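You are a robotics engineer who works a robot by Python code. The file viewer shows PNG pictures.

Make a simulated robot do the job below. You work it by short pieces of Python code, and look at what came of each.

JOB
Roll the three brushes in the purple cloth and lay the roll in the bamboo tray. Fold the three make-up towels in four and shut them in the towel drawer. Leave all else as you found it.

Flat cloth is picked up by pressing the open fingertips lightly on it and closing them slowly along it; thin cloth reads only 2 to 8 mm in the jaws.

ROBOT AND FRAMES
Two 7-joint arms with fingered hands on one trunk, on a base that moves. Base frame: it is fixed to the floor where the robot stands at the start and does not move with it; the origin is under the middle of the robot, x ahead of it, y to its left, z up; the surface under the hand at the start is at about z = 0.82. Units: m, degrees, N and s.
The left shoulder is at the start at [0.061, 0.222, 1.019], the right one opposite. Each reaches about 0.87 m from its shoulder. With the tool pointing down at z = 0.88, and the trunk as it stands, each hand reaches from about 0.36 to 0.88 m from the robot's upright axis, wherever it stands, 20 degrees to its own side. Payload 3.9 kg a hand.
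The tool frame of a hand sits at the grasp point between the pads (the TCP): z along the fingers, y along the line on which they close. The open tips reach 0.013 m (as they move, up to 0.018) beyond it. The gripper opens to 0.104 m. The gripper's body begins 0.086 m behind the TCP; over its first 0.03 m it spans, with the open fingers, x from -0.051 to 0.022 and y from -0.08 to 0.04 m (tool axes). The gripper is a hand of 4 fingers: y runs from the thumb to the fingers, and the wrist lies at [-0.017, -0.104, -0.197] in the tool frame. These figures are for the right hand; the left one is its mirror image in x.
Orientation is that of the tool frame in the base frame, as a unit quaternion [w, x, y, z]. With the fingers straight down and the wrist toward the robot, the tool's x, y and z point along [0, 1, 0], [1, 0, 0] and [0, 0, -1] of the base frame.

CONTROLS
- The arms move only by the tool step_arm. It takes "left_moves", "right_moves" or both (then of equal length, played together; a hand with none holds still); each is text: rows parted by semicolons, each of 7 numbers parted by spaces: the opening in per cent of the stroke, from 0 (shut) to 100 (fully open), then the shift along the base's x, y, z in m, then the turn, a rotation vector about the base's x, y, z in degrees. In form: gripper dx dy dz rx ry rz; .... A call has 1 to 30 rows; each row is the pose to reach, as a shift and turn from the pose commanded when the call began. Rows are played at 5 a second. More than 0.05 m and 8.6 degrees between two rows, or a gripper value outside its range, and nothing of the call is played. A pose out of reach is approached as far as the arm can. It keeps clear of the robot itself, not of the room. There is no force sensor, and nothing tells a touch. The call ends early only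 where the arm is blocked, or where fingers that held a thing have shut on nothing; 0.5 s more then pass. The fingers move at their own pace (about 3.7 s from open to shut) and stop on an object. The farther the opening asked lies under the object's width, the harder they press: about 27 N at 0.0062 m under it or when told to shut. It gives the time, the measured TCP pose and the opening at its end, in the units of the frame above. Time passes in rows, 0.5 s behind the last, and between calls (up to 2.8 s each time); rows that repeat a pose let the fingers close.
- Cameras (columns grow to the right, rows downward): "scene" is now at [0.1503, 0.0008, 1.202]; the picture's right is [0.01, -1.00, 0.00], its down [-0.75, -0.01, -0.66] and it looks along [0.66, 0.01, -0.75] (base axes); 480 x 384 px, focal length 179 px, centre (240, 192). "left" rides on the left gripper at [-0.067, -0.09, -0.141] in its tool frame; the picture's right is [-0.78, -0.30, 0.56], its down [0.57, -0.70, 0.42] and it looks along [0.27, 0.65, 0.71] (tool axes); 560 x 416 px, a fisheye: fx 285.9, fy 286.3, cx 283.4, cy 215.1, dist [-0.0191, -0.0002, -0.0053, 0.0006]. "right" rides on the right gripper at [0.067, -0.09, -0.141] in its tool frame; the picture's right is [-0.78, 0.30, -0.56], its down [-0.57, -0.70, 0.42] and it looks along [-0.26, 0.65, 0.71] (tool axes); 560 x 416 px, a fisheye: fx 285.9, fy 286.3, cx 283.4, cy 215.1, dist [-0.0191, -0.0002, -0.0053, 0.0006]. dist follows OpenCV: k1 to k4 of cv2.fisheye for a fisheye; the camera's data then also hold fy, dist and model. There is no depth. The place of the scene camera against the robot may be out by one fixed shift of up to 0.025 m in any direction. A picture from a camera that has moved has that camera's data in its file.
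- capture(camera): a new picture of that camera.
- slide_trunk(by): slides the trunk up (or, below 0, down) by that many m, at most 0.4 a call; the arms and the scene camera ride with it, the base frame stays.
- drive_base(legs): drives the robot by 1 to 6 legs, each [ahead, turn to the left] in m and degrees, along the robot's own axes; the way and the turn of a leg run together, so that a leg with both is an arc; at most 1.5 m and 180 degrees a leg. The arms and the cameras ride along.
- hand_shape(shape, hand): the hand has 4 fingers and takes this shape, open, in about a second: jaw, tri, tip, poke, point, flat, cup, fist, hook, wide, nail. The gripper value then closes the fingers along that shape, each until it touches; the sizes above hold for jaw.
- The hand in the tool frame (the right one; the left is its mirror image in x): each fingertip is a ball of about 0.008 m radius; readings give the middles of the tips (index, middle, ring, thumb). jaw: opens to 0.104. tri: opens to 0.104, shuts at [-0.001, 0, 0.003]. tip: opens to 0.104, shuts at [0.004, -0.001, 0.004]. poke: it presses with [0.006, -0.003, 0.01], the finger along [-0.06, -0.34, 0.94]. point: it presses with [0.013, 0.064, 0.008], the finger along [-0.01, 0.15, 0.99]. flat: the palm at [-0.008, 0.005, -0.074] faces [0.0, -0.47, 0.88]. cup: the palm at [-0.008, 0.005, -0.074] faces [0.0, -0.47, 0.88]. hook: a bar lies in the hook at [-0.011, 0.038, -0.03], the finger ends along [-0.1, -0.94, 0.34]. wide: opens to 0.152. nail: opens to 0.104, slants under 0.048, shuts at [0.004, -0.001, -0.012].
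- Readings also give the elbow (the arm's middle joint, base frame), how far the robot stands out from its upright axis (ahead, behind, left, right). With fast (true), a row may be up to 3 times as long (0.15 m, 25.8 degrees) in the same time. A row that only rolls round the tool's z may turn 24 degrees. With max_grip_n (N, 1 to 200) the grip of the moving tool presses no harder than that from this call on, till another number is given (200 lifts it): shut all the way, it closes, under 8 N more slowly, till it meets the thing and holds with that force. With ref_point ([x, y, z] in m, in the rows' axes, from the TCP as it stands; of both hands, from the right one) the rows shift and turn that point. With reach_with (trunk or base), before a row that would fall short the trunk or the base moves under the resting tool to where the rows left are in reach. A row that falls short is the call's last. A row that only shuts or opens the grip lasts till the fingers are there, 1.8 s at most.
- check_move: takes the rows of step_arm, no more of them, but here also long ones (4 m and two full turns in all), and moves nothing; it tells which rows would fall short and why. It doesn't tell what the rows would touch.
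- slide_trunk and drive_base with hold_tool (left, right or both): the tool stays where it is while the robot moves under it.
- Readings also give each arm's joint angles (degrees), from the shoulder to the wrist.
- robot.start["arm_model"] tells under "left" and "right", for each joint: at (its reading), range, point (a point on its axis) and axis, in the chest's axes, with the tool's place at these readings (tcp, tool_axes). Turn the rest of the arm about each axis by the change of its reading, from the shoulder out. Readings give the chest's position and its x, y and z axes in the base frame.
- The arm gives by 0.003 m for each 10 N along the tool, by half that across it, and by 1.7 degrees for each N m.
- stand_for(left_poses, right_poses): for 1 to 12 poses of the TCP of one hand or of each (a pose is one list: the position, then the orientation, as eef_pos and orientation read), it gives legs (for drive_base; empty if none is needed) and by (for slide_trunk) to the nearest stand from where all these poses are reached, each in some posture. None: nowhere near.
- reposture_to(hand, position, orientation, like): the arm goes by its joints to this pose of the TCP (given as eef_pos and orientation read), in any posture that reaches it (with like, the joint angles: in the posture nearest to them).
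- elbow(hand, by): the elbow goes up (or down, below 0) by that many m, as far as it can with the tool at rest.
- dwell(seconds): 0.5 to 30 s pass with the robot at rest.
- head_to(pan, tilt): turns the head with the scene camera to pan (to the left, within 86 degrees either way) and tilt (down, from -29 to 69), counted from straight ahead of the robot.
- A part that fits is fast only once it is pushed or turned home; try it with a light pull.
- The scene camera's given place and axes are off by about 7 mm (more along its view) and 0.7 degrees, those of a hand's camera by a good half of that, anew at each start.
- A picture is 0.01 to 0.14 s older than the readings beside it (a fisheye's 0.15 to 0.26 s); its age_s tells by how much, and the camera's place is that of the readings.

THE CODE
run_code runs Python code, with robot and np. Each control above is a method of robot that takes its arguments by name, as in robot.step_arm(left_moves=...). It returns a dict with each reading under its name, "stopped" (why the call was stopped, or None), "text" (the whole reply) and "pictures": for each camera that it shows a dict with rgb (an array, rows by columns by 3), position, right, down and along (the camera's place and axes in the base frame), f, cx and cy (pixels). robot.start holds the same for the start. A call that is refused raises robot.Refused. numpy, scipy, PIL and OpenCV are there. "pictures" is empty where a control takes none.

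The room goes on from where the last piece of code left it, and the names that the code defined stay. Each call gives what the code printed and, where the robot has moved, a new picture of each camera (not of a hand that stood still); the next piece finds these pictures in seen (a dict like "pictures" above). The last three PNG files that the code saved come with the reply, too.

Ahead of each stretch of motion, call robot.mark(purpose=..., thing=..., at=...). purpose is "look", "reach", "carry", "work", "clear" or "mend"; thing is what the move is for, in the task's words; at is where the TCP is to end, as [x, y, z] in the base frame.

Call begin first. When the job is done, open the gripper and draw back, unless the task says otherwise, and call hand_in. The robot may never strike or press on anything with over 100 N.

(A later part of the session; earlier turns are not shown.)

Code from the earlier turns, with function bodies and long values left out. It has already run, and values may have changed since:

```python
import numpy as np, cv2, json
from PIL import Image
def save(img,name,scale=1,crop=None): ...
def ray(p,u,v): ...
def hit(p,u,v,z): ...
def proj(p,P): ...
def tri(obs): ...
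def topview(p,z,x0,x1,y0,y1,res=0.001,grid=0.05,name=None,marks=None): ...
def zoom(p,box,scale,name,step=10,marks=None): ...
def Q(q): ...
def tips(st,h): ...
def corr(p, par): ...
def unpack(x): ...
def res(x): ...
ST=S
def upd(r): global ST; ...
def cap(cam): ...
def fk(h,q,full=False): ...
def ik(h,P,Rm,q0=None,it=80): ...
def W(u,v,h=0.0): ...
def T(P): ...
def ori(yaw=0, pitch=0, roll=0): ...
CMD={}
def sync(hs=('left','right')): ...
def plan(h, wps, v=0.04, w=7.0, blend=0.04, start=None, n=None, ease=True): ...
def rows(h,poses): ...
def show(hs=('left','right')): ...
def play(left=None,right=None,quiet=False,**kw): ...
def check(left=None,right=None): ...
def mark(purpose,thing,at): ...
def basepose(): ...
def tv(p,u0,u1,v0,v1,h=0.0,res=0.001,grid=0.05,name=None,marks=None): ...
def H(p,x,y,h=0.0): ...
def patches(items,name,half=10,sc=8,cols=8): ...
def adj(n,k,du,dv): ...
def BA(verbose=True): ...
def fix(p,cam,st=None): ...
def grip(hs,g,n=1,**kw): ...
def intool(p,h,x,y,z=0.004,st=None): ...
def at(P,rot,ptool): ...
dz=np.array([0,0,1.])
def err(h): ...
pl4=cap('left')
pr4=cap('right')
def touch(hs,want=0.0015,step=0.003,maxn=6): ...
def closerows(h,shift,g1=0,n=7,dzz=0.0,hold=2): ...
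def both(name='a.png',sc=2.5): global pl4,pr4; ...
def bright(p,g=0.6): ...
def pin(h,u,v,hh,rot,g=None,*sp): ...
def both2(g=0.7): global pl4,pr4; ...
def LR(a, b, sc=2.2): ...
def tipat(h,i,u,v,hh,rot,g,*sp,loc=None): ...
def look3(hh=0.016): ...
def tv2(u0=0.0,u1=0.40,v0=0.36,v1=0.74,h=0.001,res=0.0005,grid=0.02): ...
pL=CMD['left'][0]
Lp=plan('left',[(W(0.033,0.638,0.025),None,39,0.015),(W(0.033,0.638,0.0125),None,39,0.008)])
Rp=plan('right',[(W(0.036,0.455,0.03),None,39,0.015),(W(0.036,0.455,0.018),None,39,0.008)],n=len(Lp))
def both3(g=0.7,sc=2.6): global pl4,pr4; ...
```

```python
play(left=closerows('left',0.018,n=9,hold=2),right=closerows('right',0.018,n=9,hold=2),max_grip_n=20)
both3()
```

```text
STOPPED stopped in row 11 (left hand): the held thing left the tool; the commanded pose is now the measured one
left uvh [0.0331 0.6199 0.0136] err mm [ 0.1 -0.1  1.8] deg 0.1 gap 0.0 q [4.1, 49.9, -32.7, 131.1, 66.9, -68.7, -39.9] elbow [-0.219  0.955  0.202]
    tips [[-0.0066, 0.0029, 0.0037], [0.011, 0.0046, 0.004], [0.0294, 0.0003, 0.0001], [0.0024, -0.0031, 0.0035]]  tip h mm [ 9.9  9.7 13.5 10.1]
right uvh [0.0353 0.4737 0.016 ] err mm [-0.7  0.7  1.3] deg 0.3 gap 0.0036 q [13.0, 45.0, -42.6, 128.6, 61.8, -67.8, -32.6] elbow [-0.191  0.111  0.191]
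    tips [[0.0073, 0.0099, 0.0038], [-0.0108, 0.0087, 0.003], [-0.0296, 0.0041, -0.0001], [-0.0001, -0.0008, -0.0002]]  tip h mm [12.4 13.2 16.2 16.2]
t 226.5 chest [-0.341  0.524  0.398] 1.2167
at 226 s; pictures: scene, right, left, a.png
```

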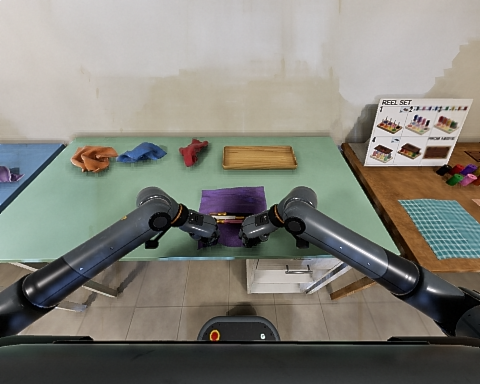

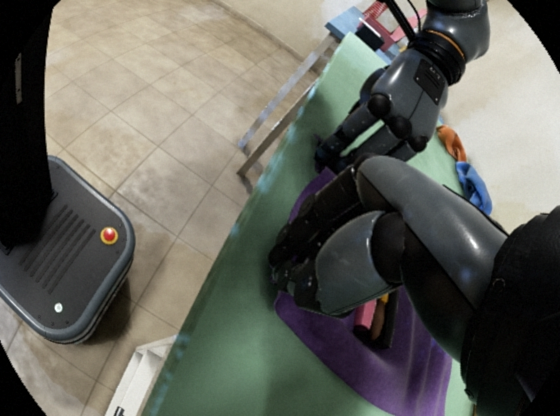

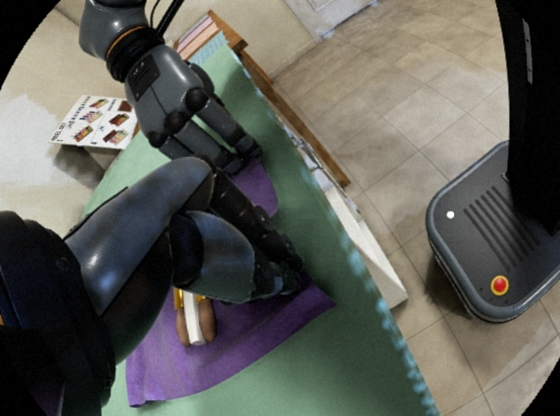

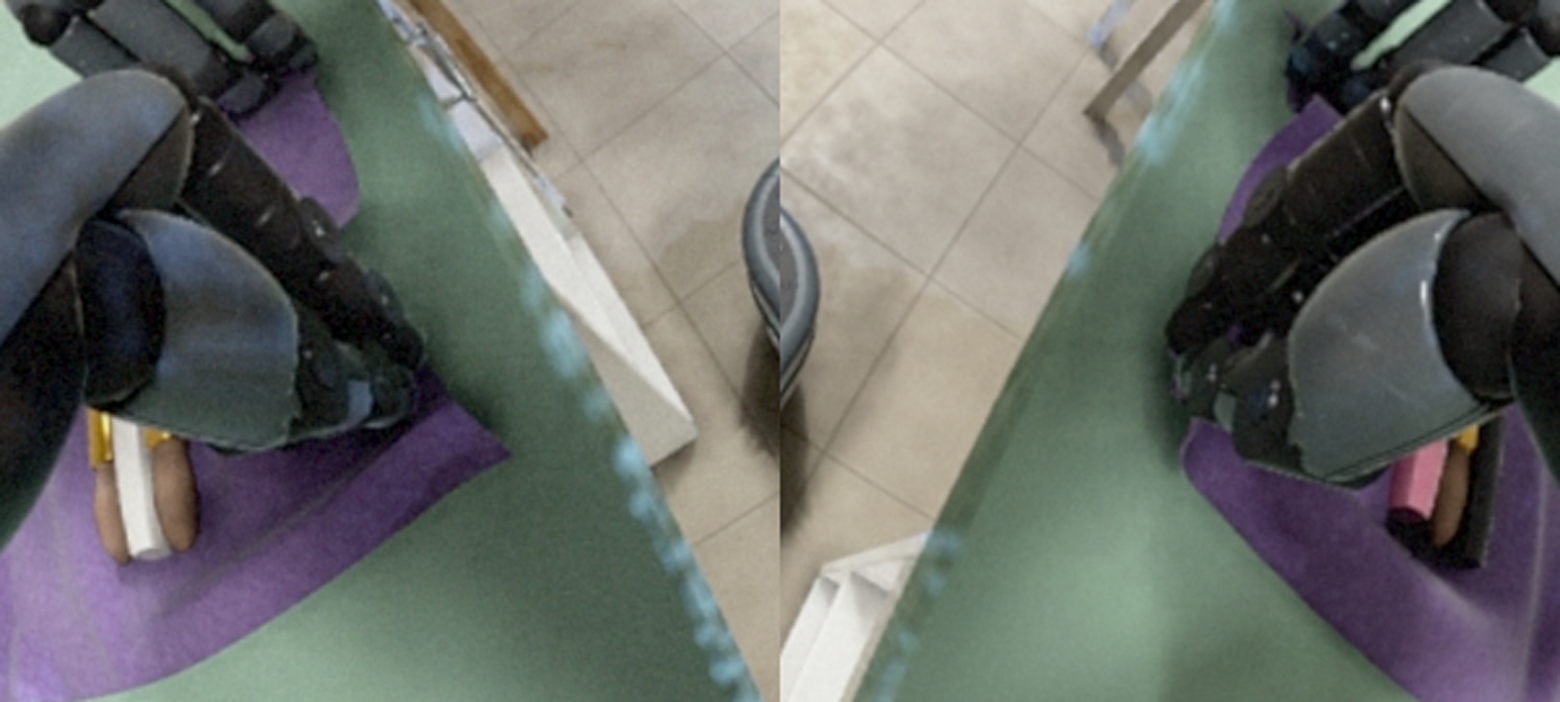

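```python
a=zoom(bright(pl4,0.5),(200,120,360,340),4.5,None,20); b=zoom(bright(pr4,0.5),(220,120,380,340),4.5,None,20)
Image.fromarray(np.hstack([a,b])).save('z.png')
tv2(-0.02,0.2,0.38,0.72,h=0.002,res=0.00045)
print(ST['text'] if 'text' in ST else '')
```

```text
time_s: 226.5
left_eef_pos: [0.5185, 0.4308, 0.8326]
left_orientation: [0.008, 0.997, -0.083, 0.0]
left_finger_gap: 0.0
left_shape: jaw
left_fingertips: [[-0.0066, 0.0029, 0.0037], [0.011, 0.0046, 0.004], [0.0294, 0.0003, 0.0001], [0.0024, -0.0031, 0.0035]]
left_joint angles: [4.1, 49.9, -32.7, 131.1, 66.9, -68.7, -39.9]
left_elbow: [0.325, 0.8028, 1.0211]
right_eef_pos: [0.4964, 0.2863, 0.835]
right_orientation: [0.001, 0.086, 0.996, 0.009]
right_finger_gap: 0.0036
right_shape: jaw
right_fingertips: [[0.0073, 0.0099, 0.0038], [-0.0108, 0.0087, 0.003], [-0.0296, 0.0041, -0.0001], [-0.0001, -0.0008, -0.0002]]
right_joint angles: [13.0, 45.0, -42.6, 128.6, 61.8, -67.8, -32.6]
right_elbow: [0.2129, -0.034, 1.0101]
left joints allow a turn about the tool's z of: [240.0, -130.0]
right joints allow a turn about the tool's z of: [130.0, -210.0]
trunk travel left (down, up): [-0.67, 0.27]
robot x, y, heading: [0.1357, 0.3988, -10.5]
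stands out: [0.44, 0.24, 0.51, 0.49]
chest position: [0.1338, 0.3978, 1.2167]
chest axes: [[0.9835, -0.1811, -0.0001], [0.1811, 0.9835, -0.0002], [0.0001, 0.0001, 1.0]]
head pan, tilt: [0.1, 49.9]
stopped in row 11 (left hand): the held thing left the tool; the commanded pose is now the measured one
at 226 s; pictures: z.png, t0.png
```

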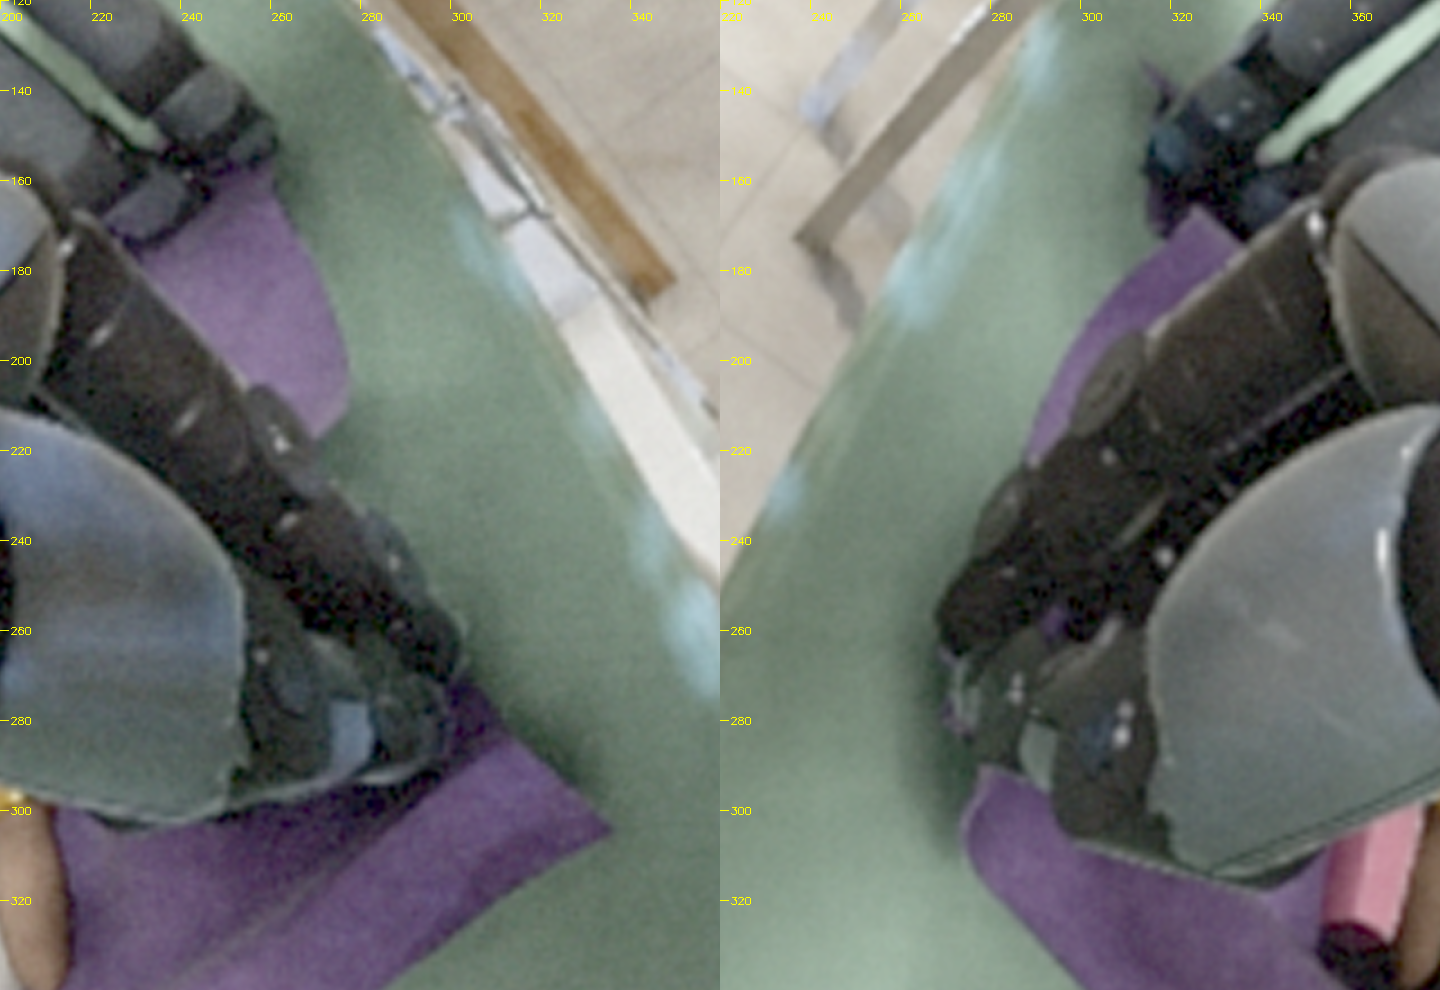

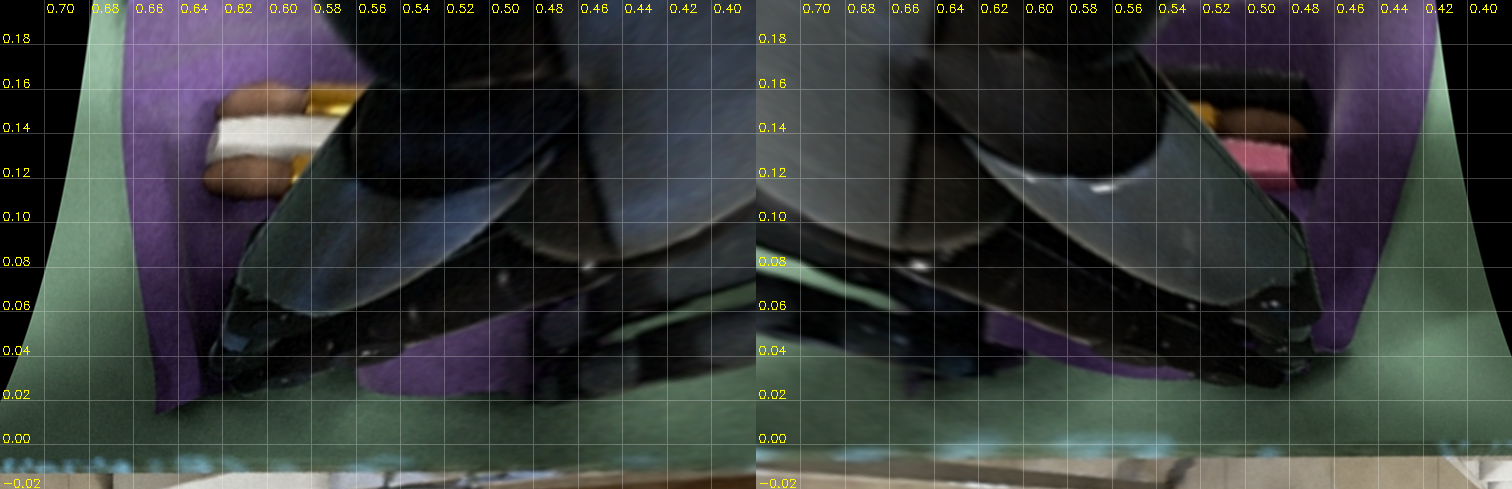

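```python
sync(); CMD['left']=(CMD['left'][0],CMD['left'][1],0); CMD['right']=(CMD['right'][0]-0.0005*dz,CMD['right'][1],0)
mark('mend','left near corner of the purple cloth',W(0.036,0.62,0.03))
pL=CMD['left'][0]
Lp=plan('left',[(pL+0.014*dz,None,3,0.01),(W(0.036,0.62,0.031),ori(-90,1.8),42,0.01)])
play(left=Lp+[Lp[-1]]*2)
both3(0.6); tv2(-0.02,0.2,0.38,0.72,h=0.002,res=0.00045)
```

```text
left uvh [0.0359 0.6195 0.0306] err mm [-0.1 -0.5 -0.4] deg 0.2 gap 0.0414 q [4.6, 50.6, -30.5, 132.4, 69.4, -69.5, -39.2] elbow [-0.217  0.957  0.205]
    tips [[-0.0085, 0.029, 0.0039], [0.0113, 0.0304, 0.0036], [0.0322, 0.0296, 0.0], [-0.0003, -0.0298, 0.0032]]  tip h mm [27.7 28.  31.6 26.4]
t 228.7 chest [-0.341  0.523  0.398] 1.2168
at 229 s; pictures: scene, left, a.png, t0.png
```

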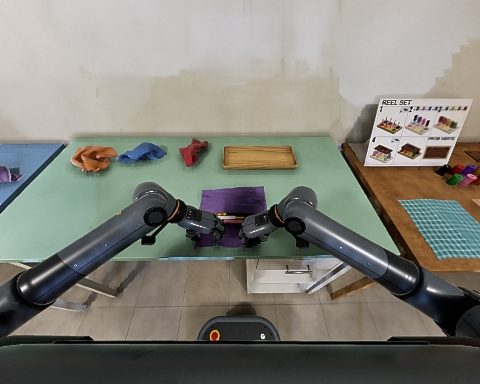

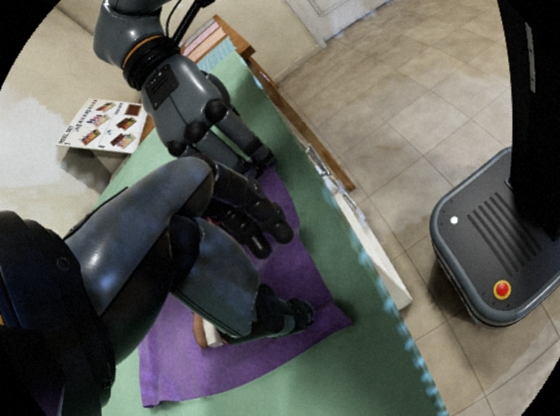

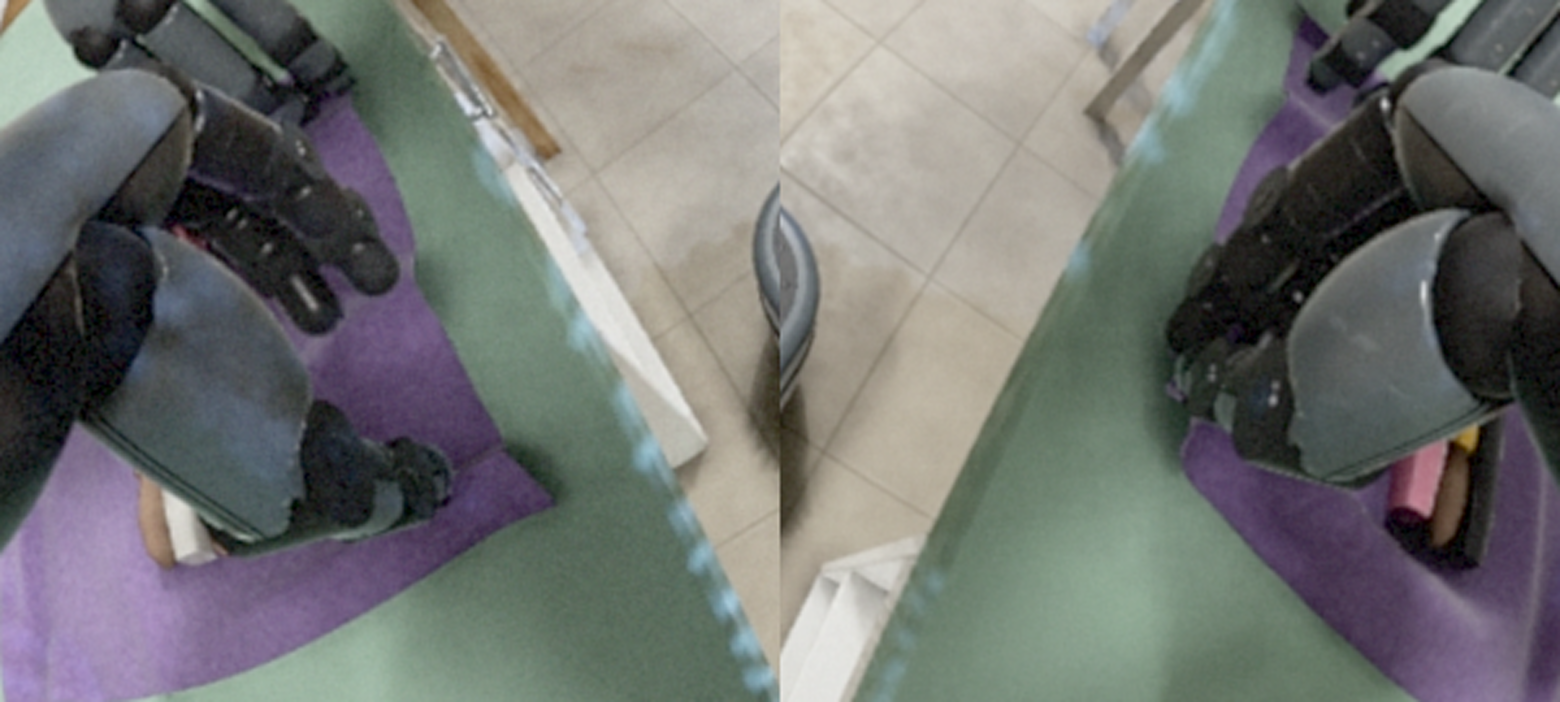

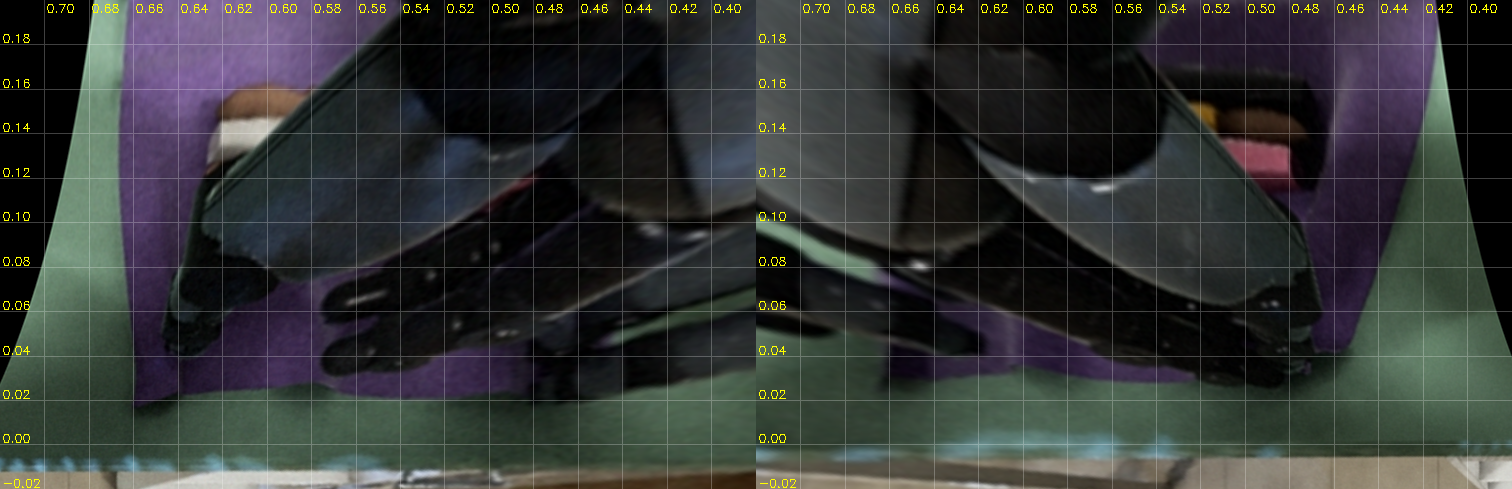

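```python
mark('reach','left near corner of the purple cloth',W(0.039,0.62,0.012))
Lp=plan('left',[(W(0.039,0.620,0.022),ori(-90,1.3),48,0.008),(W(0.039,0.620,0.0112),None,48,0.007)])
play(left=Lp)
play(left=closerows('left',0.020,n=11,hold=2),max_grip_n=20)
both3(0.6)
```

```text
left uvh [0.0394 0.6192 0.0139] err mm [ 0.4 -0.8  2.7] deg 0.2 gap 0.0491 q [5.0, 49.6, -32.6, 129.9, 67.8, -68.5, -40.5] elbow [-0.215  0.954  0.201]
    tips [[-0.0093, 0.0331, 0.004], [0.0112, 0.0333, 0.0041], [0.0325, 0.0323, -0.0006], [-0.0001, -0.0331, 0.0028]]  tip h mm [10.7 10.6 15.4 10.3]
t 229.9 chest [-0.341  0.523  0.398] 1.2169
left uvh [0.0389 0.5996 0.0127] err mm [-0.1 -0.4  1.5] deg 0.3 gap 0.0055 q [6.7, 47.3, -35.4, 129.4, 65.1, -68.6, -38.2] elbow [-0.208  0.944  0.193]
    tips [[-0.0075, 0.0099, 0.0031], [0.0103, 0.0097, 0.0025], [0.0294, 0.0061, 0.0008], [0.0009, -0.0034, -0.0002]]  tip h mm [ 9.8 10.5 12.2 12.8]
t 232.9 chest [-0.341  0.524  0.398] 1.2169
at 233 s; pictures: scene, left, a.png
```

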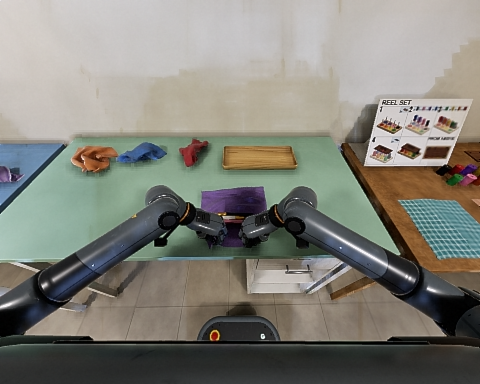

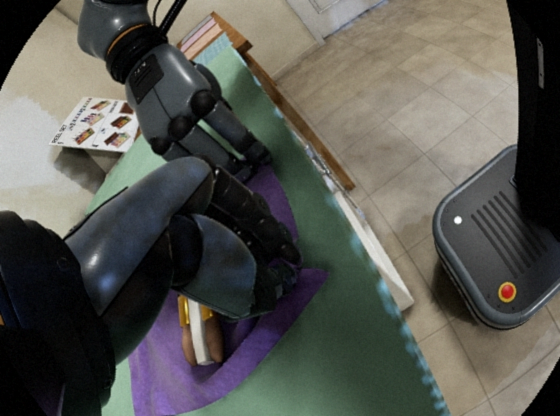

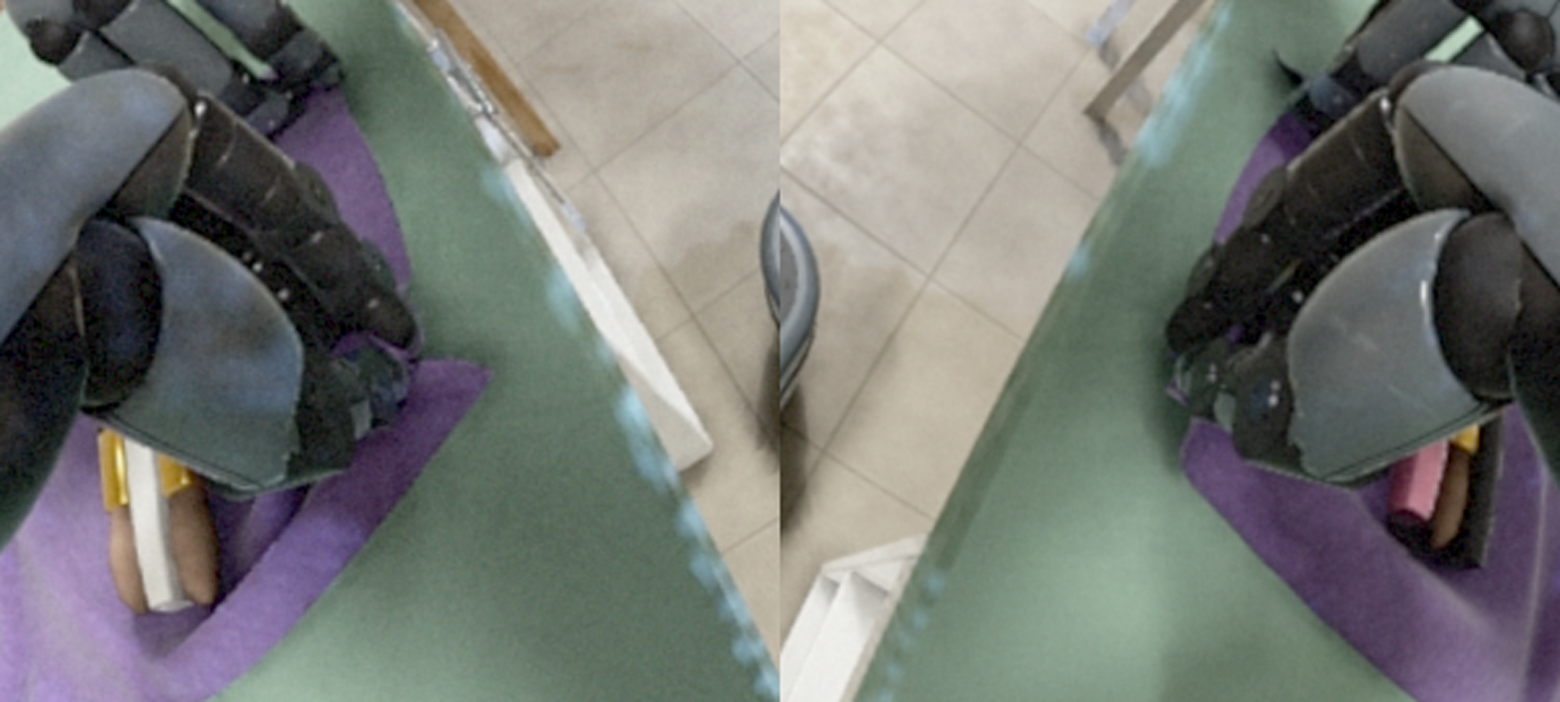

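```python
mark('work','near flap of the purple cloth over the brushes',W(0.158,0.622,0.04))
path=[(0.040,0.014,0.3),(0.052,0.035,0.8),(0.08,0.055,1),(0.112,0.060,1),(0.14,0.048,1),(0.157,0.029,1)]
Lp=plan('left',[(W(u+0.001,0.5996+k*0.022,h+0.012),None,0) for u,h,k in path],v=0.014)
Rp=plan('right',[(W(u+0.001,0.474-k*0.022,h+0.0165),None,0) for u,h,k in path],v=0.014,n=len(Lp))
print(len(Lp)); play(left=Lp,right=Rp)
both3(0.6); tv2(0.0,0.32,0.38,0.72,h=0.015,res=0.00045)
```

```text
14
left uvh [0.1576 0.6187 0.0418] err mm [-0.4 -2.9  0.8] deg 0.5 gap 0.0042 q [24.4, 42.7, -31.7, 108.8, 77.9, -74.5, -45.8] elbow [-0.123  0.917  0.21 ]
    tips [[-0.0086, 0.0102, 0.0041], [0.0106, 0.0099, 0.0033], [0.0298, 0.0048, 0.0], [-0.0007, -0.002, -0.0001]]  tip h mm [38.  38.8 41.9 41.8]
right uvh [0.158  0.4552 0.0472] err mm [-0.   3.2  1.7] deg 0.6 gap 0.0029 q [29.7, 40.0, -37.3, 107.5, 76.4, -72.9, -42.2] elbow [-0.111  0.139  0.213]
    tips [[0.0073, 0.0099, 0.0038], [-0.0106, 0.0113, 0.0051], [-0.0296, 0.0041, -0.0001], [-0.0003, 0.0004, -0.0012]]  tip h mm [43.7 42.4 47.4 48.4]
t 236.3 chest [-0.341  0.523  0.398] 1.2167
at 238 s; pictures: scene, right, left, a.png, t0.png
```

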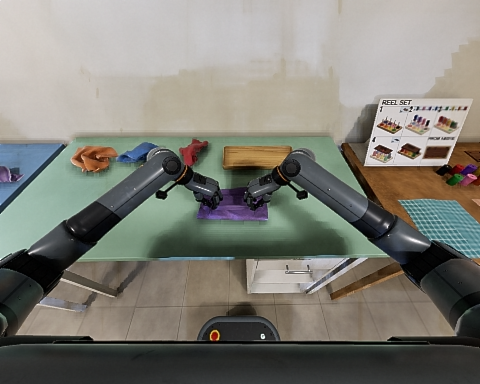

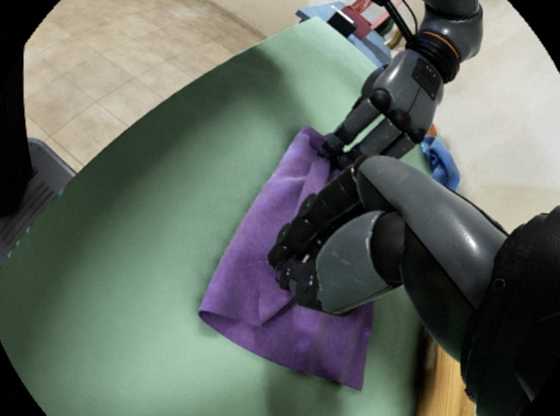

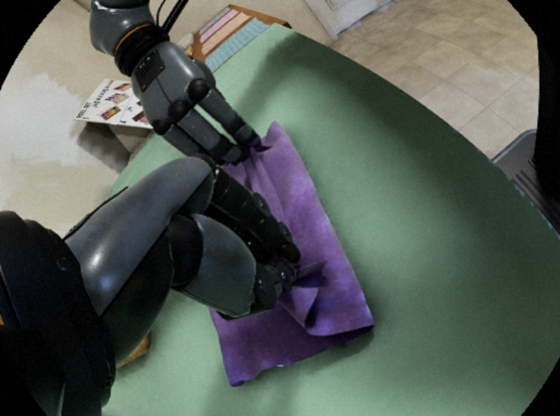

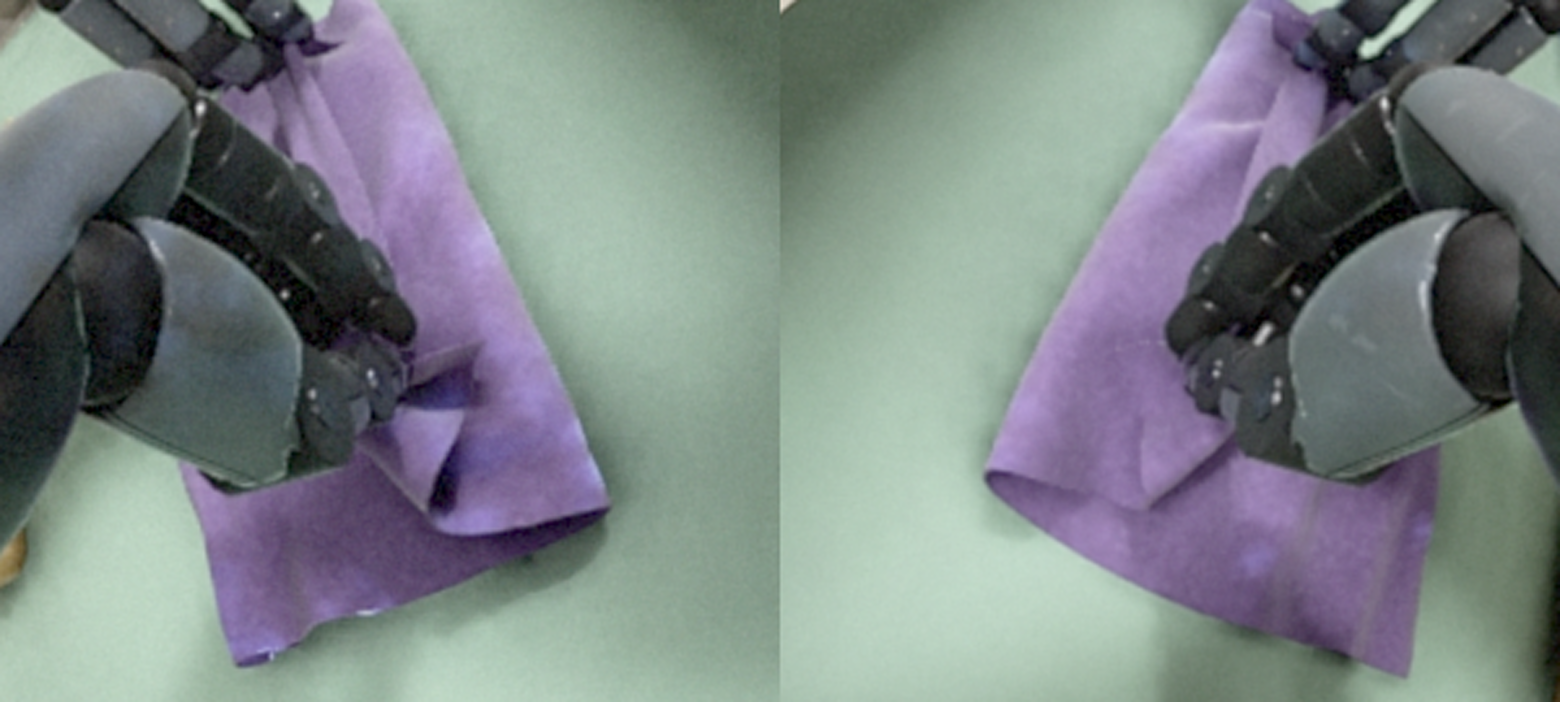

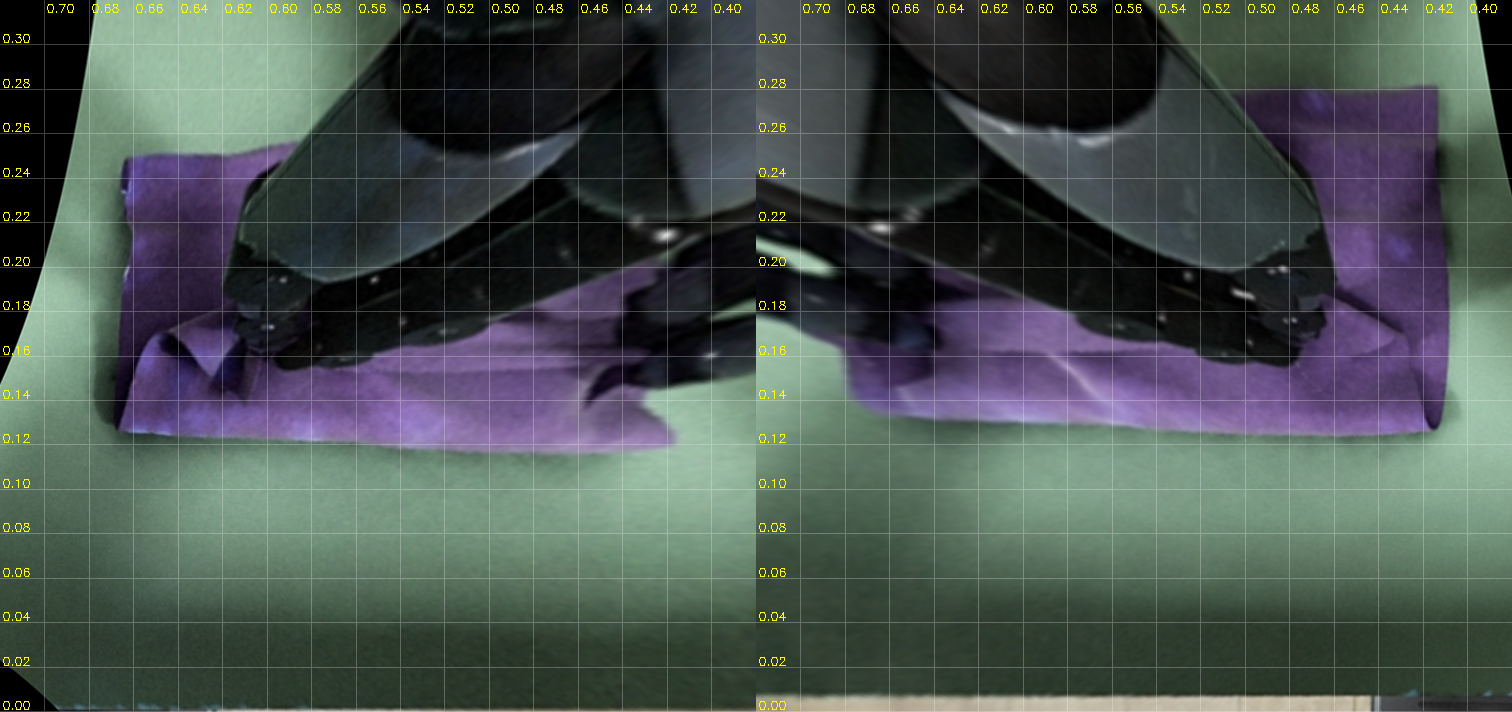

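```python
mark('clear','near flap of the purple cloth',W(0.24,0.67,0.06))
rl,rr=CMD['left'][1],CMD['right'][1]
Lp=plan('left',[(W(0.162,0.616,0.037),None,0,0.006),(W(0.164,0.618,0.036),None,12,0.004),(W(0.166,0.622,0.038),None,30,0.004),(W(0.185,0.635,0.07),None,32,0.02),(W(0.245,0.665,0.062),ori(-15,1),38)])
Rp=plan('right',[(W(0.162,0.458,0.042),None,0,0.006),(W(0.164,0.456,0.041),None,12,0.004),(W(0.166,0.452,0.043),None,30,0.004),(W(0.19,0.44,0.075),None,32,0.02),(W(0.27,0.42,0.067),ori(15,1),44)],n=len(Lp))
print(len(Lp)); play(left=Lp,right=Rp)
both2(0.6); tv2(0.06,0.34,0.38,0.72,h=0.01,res=0.00045)
```

```text
19
left uvh [0.2451 0.6648 0.062 ] err mm [ 0.1 -0.2 -0. ] deg 0.2 gap 0.0391 q [17.9, 32.4, -29.7, 110.4, 20.6, -72.0, 28.8] elbow [-0.148  0.88   0.167]
    tips [[-0.0092, 0.0274, 0.0035], [0.0111, 0.0269, 0.0031], [0.0327, 0.0267, 0.0007], [0.0005, -0.0282, 0.0027]]  tip h mm [59.1 59.4 61.8 58.7]
right uvh [0.2702 0.4197 0.0675] err mm [ 0.2 -0.3  0.5] deg 0.4 gap 0.0443 q [27.7, 28.8, -36.4, 102.3, 21.2, -71.7, 32.5] elbow [-0.111  0.187  0.18 ]
    tips [[0.009, 0.0302, 0.0037], [-0.011, 0.0302, 0.005], [-0.0315, 0.0292, 0.0009], [-0.0008, -0.0311, 0.0025]]  tip h mm [64.3 62.9 66.9 64.5]
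t 242.9 chest [-0.341  0.523  0.398] 1.2167
at 243 s; pictures: scene, right, left, a.png, t0.png
```

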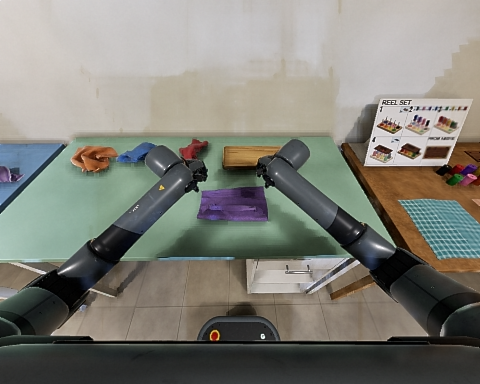

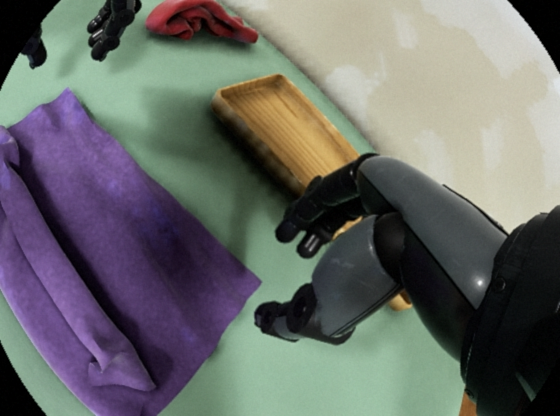

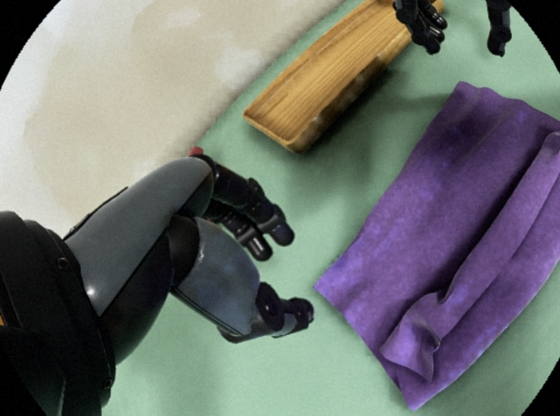

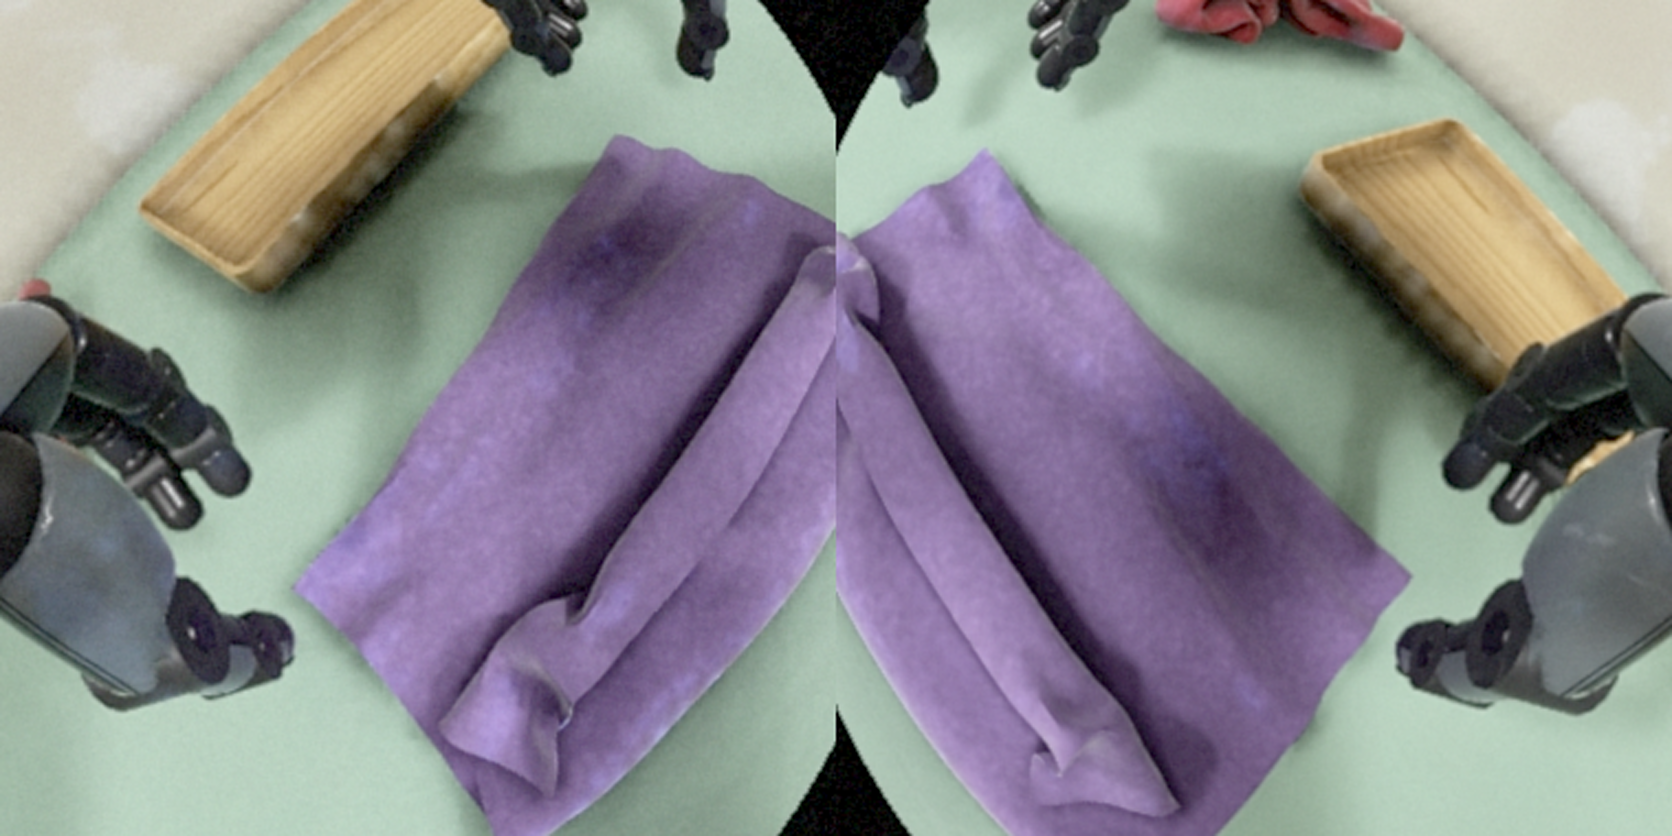

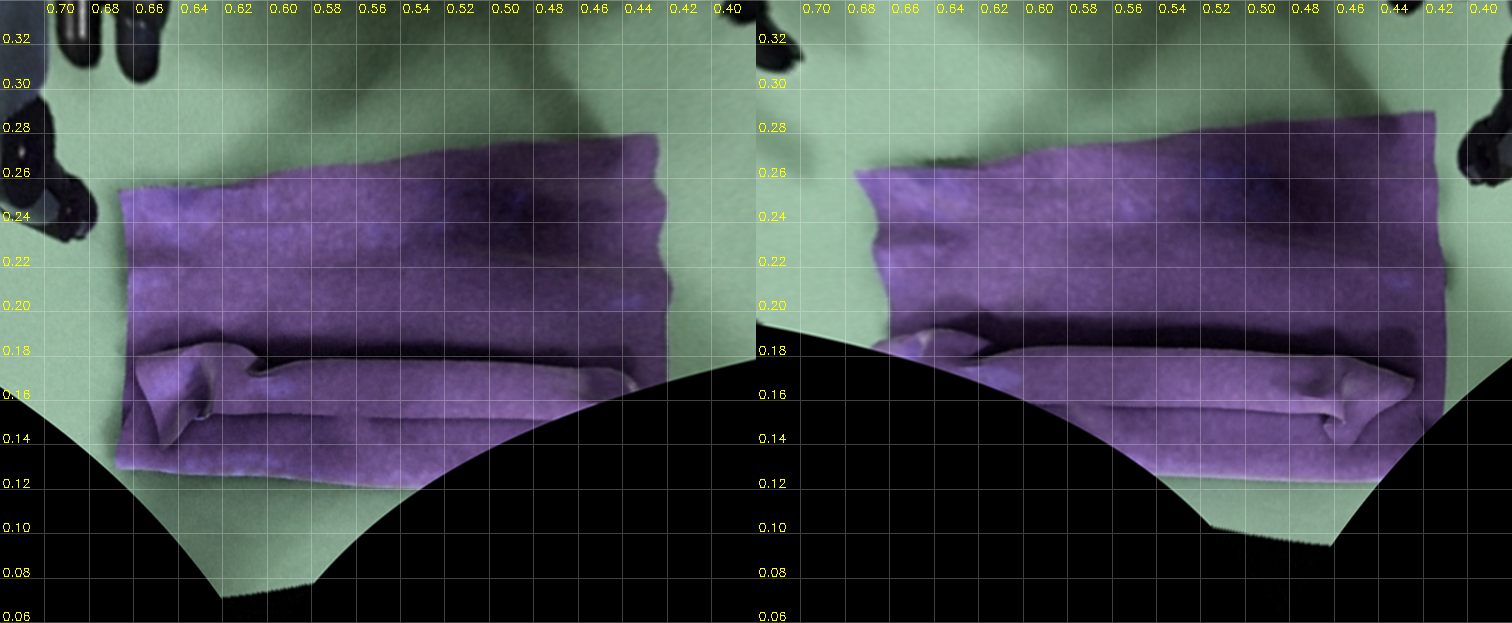

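```python
a=zoom(bright(pl4,0.55),(350,250,500,416),5.2,None,10); b=zoom(bright(pr4,0.55),(40,270,190,416),5.2,None,10)
hh=max(a.shape[0],b.shape[0]); pad=lambda x:np.pad(x,((0,hh-x.shape[0]),(0,0),(0,0)))
Image.fromarray(np.hstack([pad(a),pad(b)])).save('z.png')
a=zoom(bright(pl4,0.55),(460,70,560,200),7,None,10); b=zoom(bright(pr4,0.55),(0,80,100,210),7,None,10)
Image.fromarray(np.hstack([a,b])).save('z2.png')
ps=cap('scene'); zoom(bright(ps,0.7),(185,175,285,235),12,'z3.png',10)
```

```text
at 243 s; pictures: z.png, z2.png, z3.png
```

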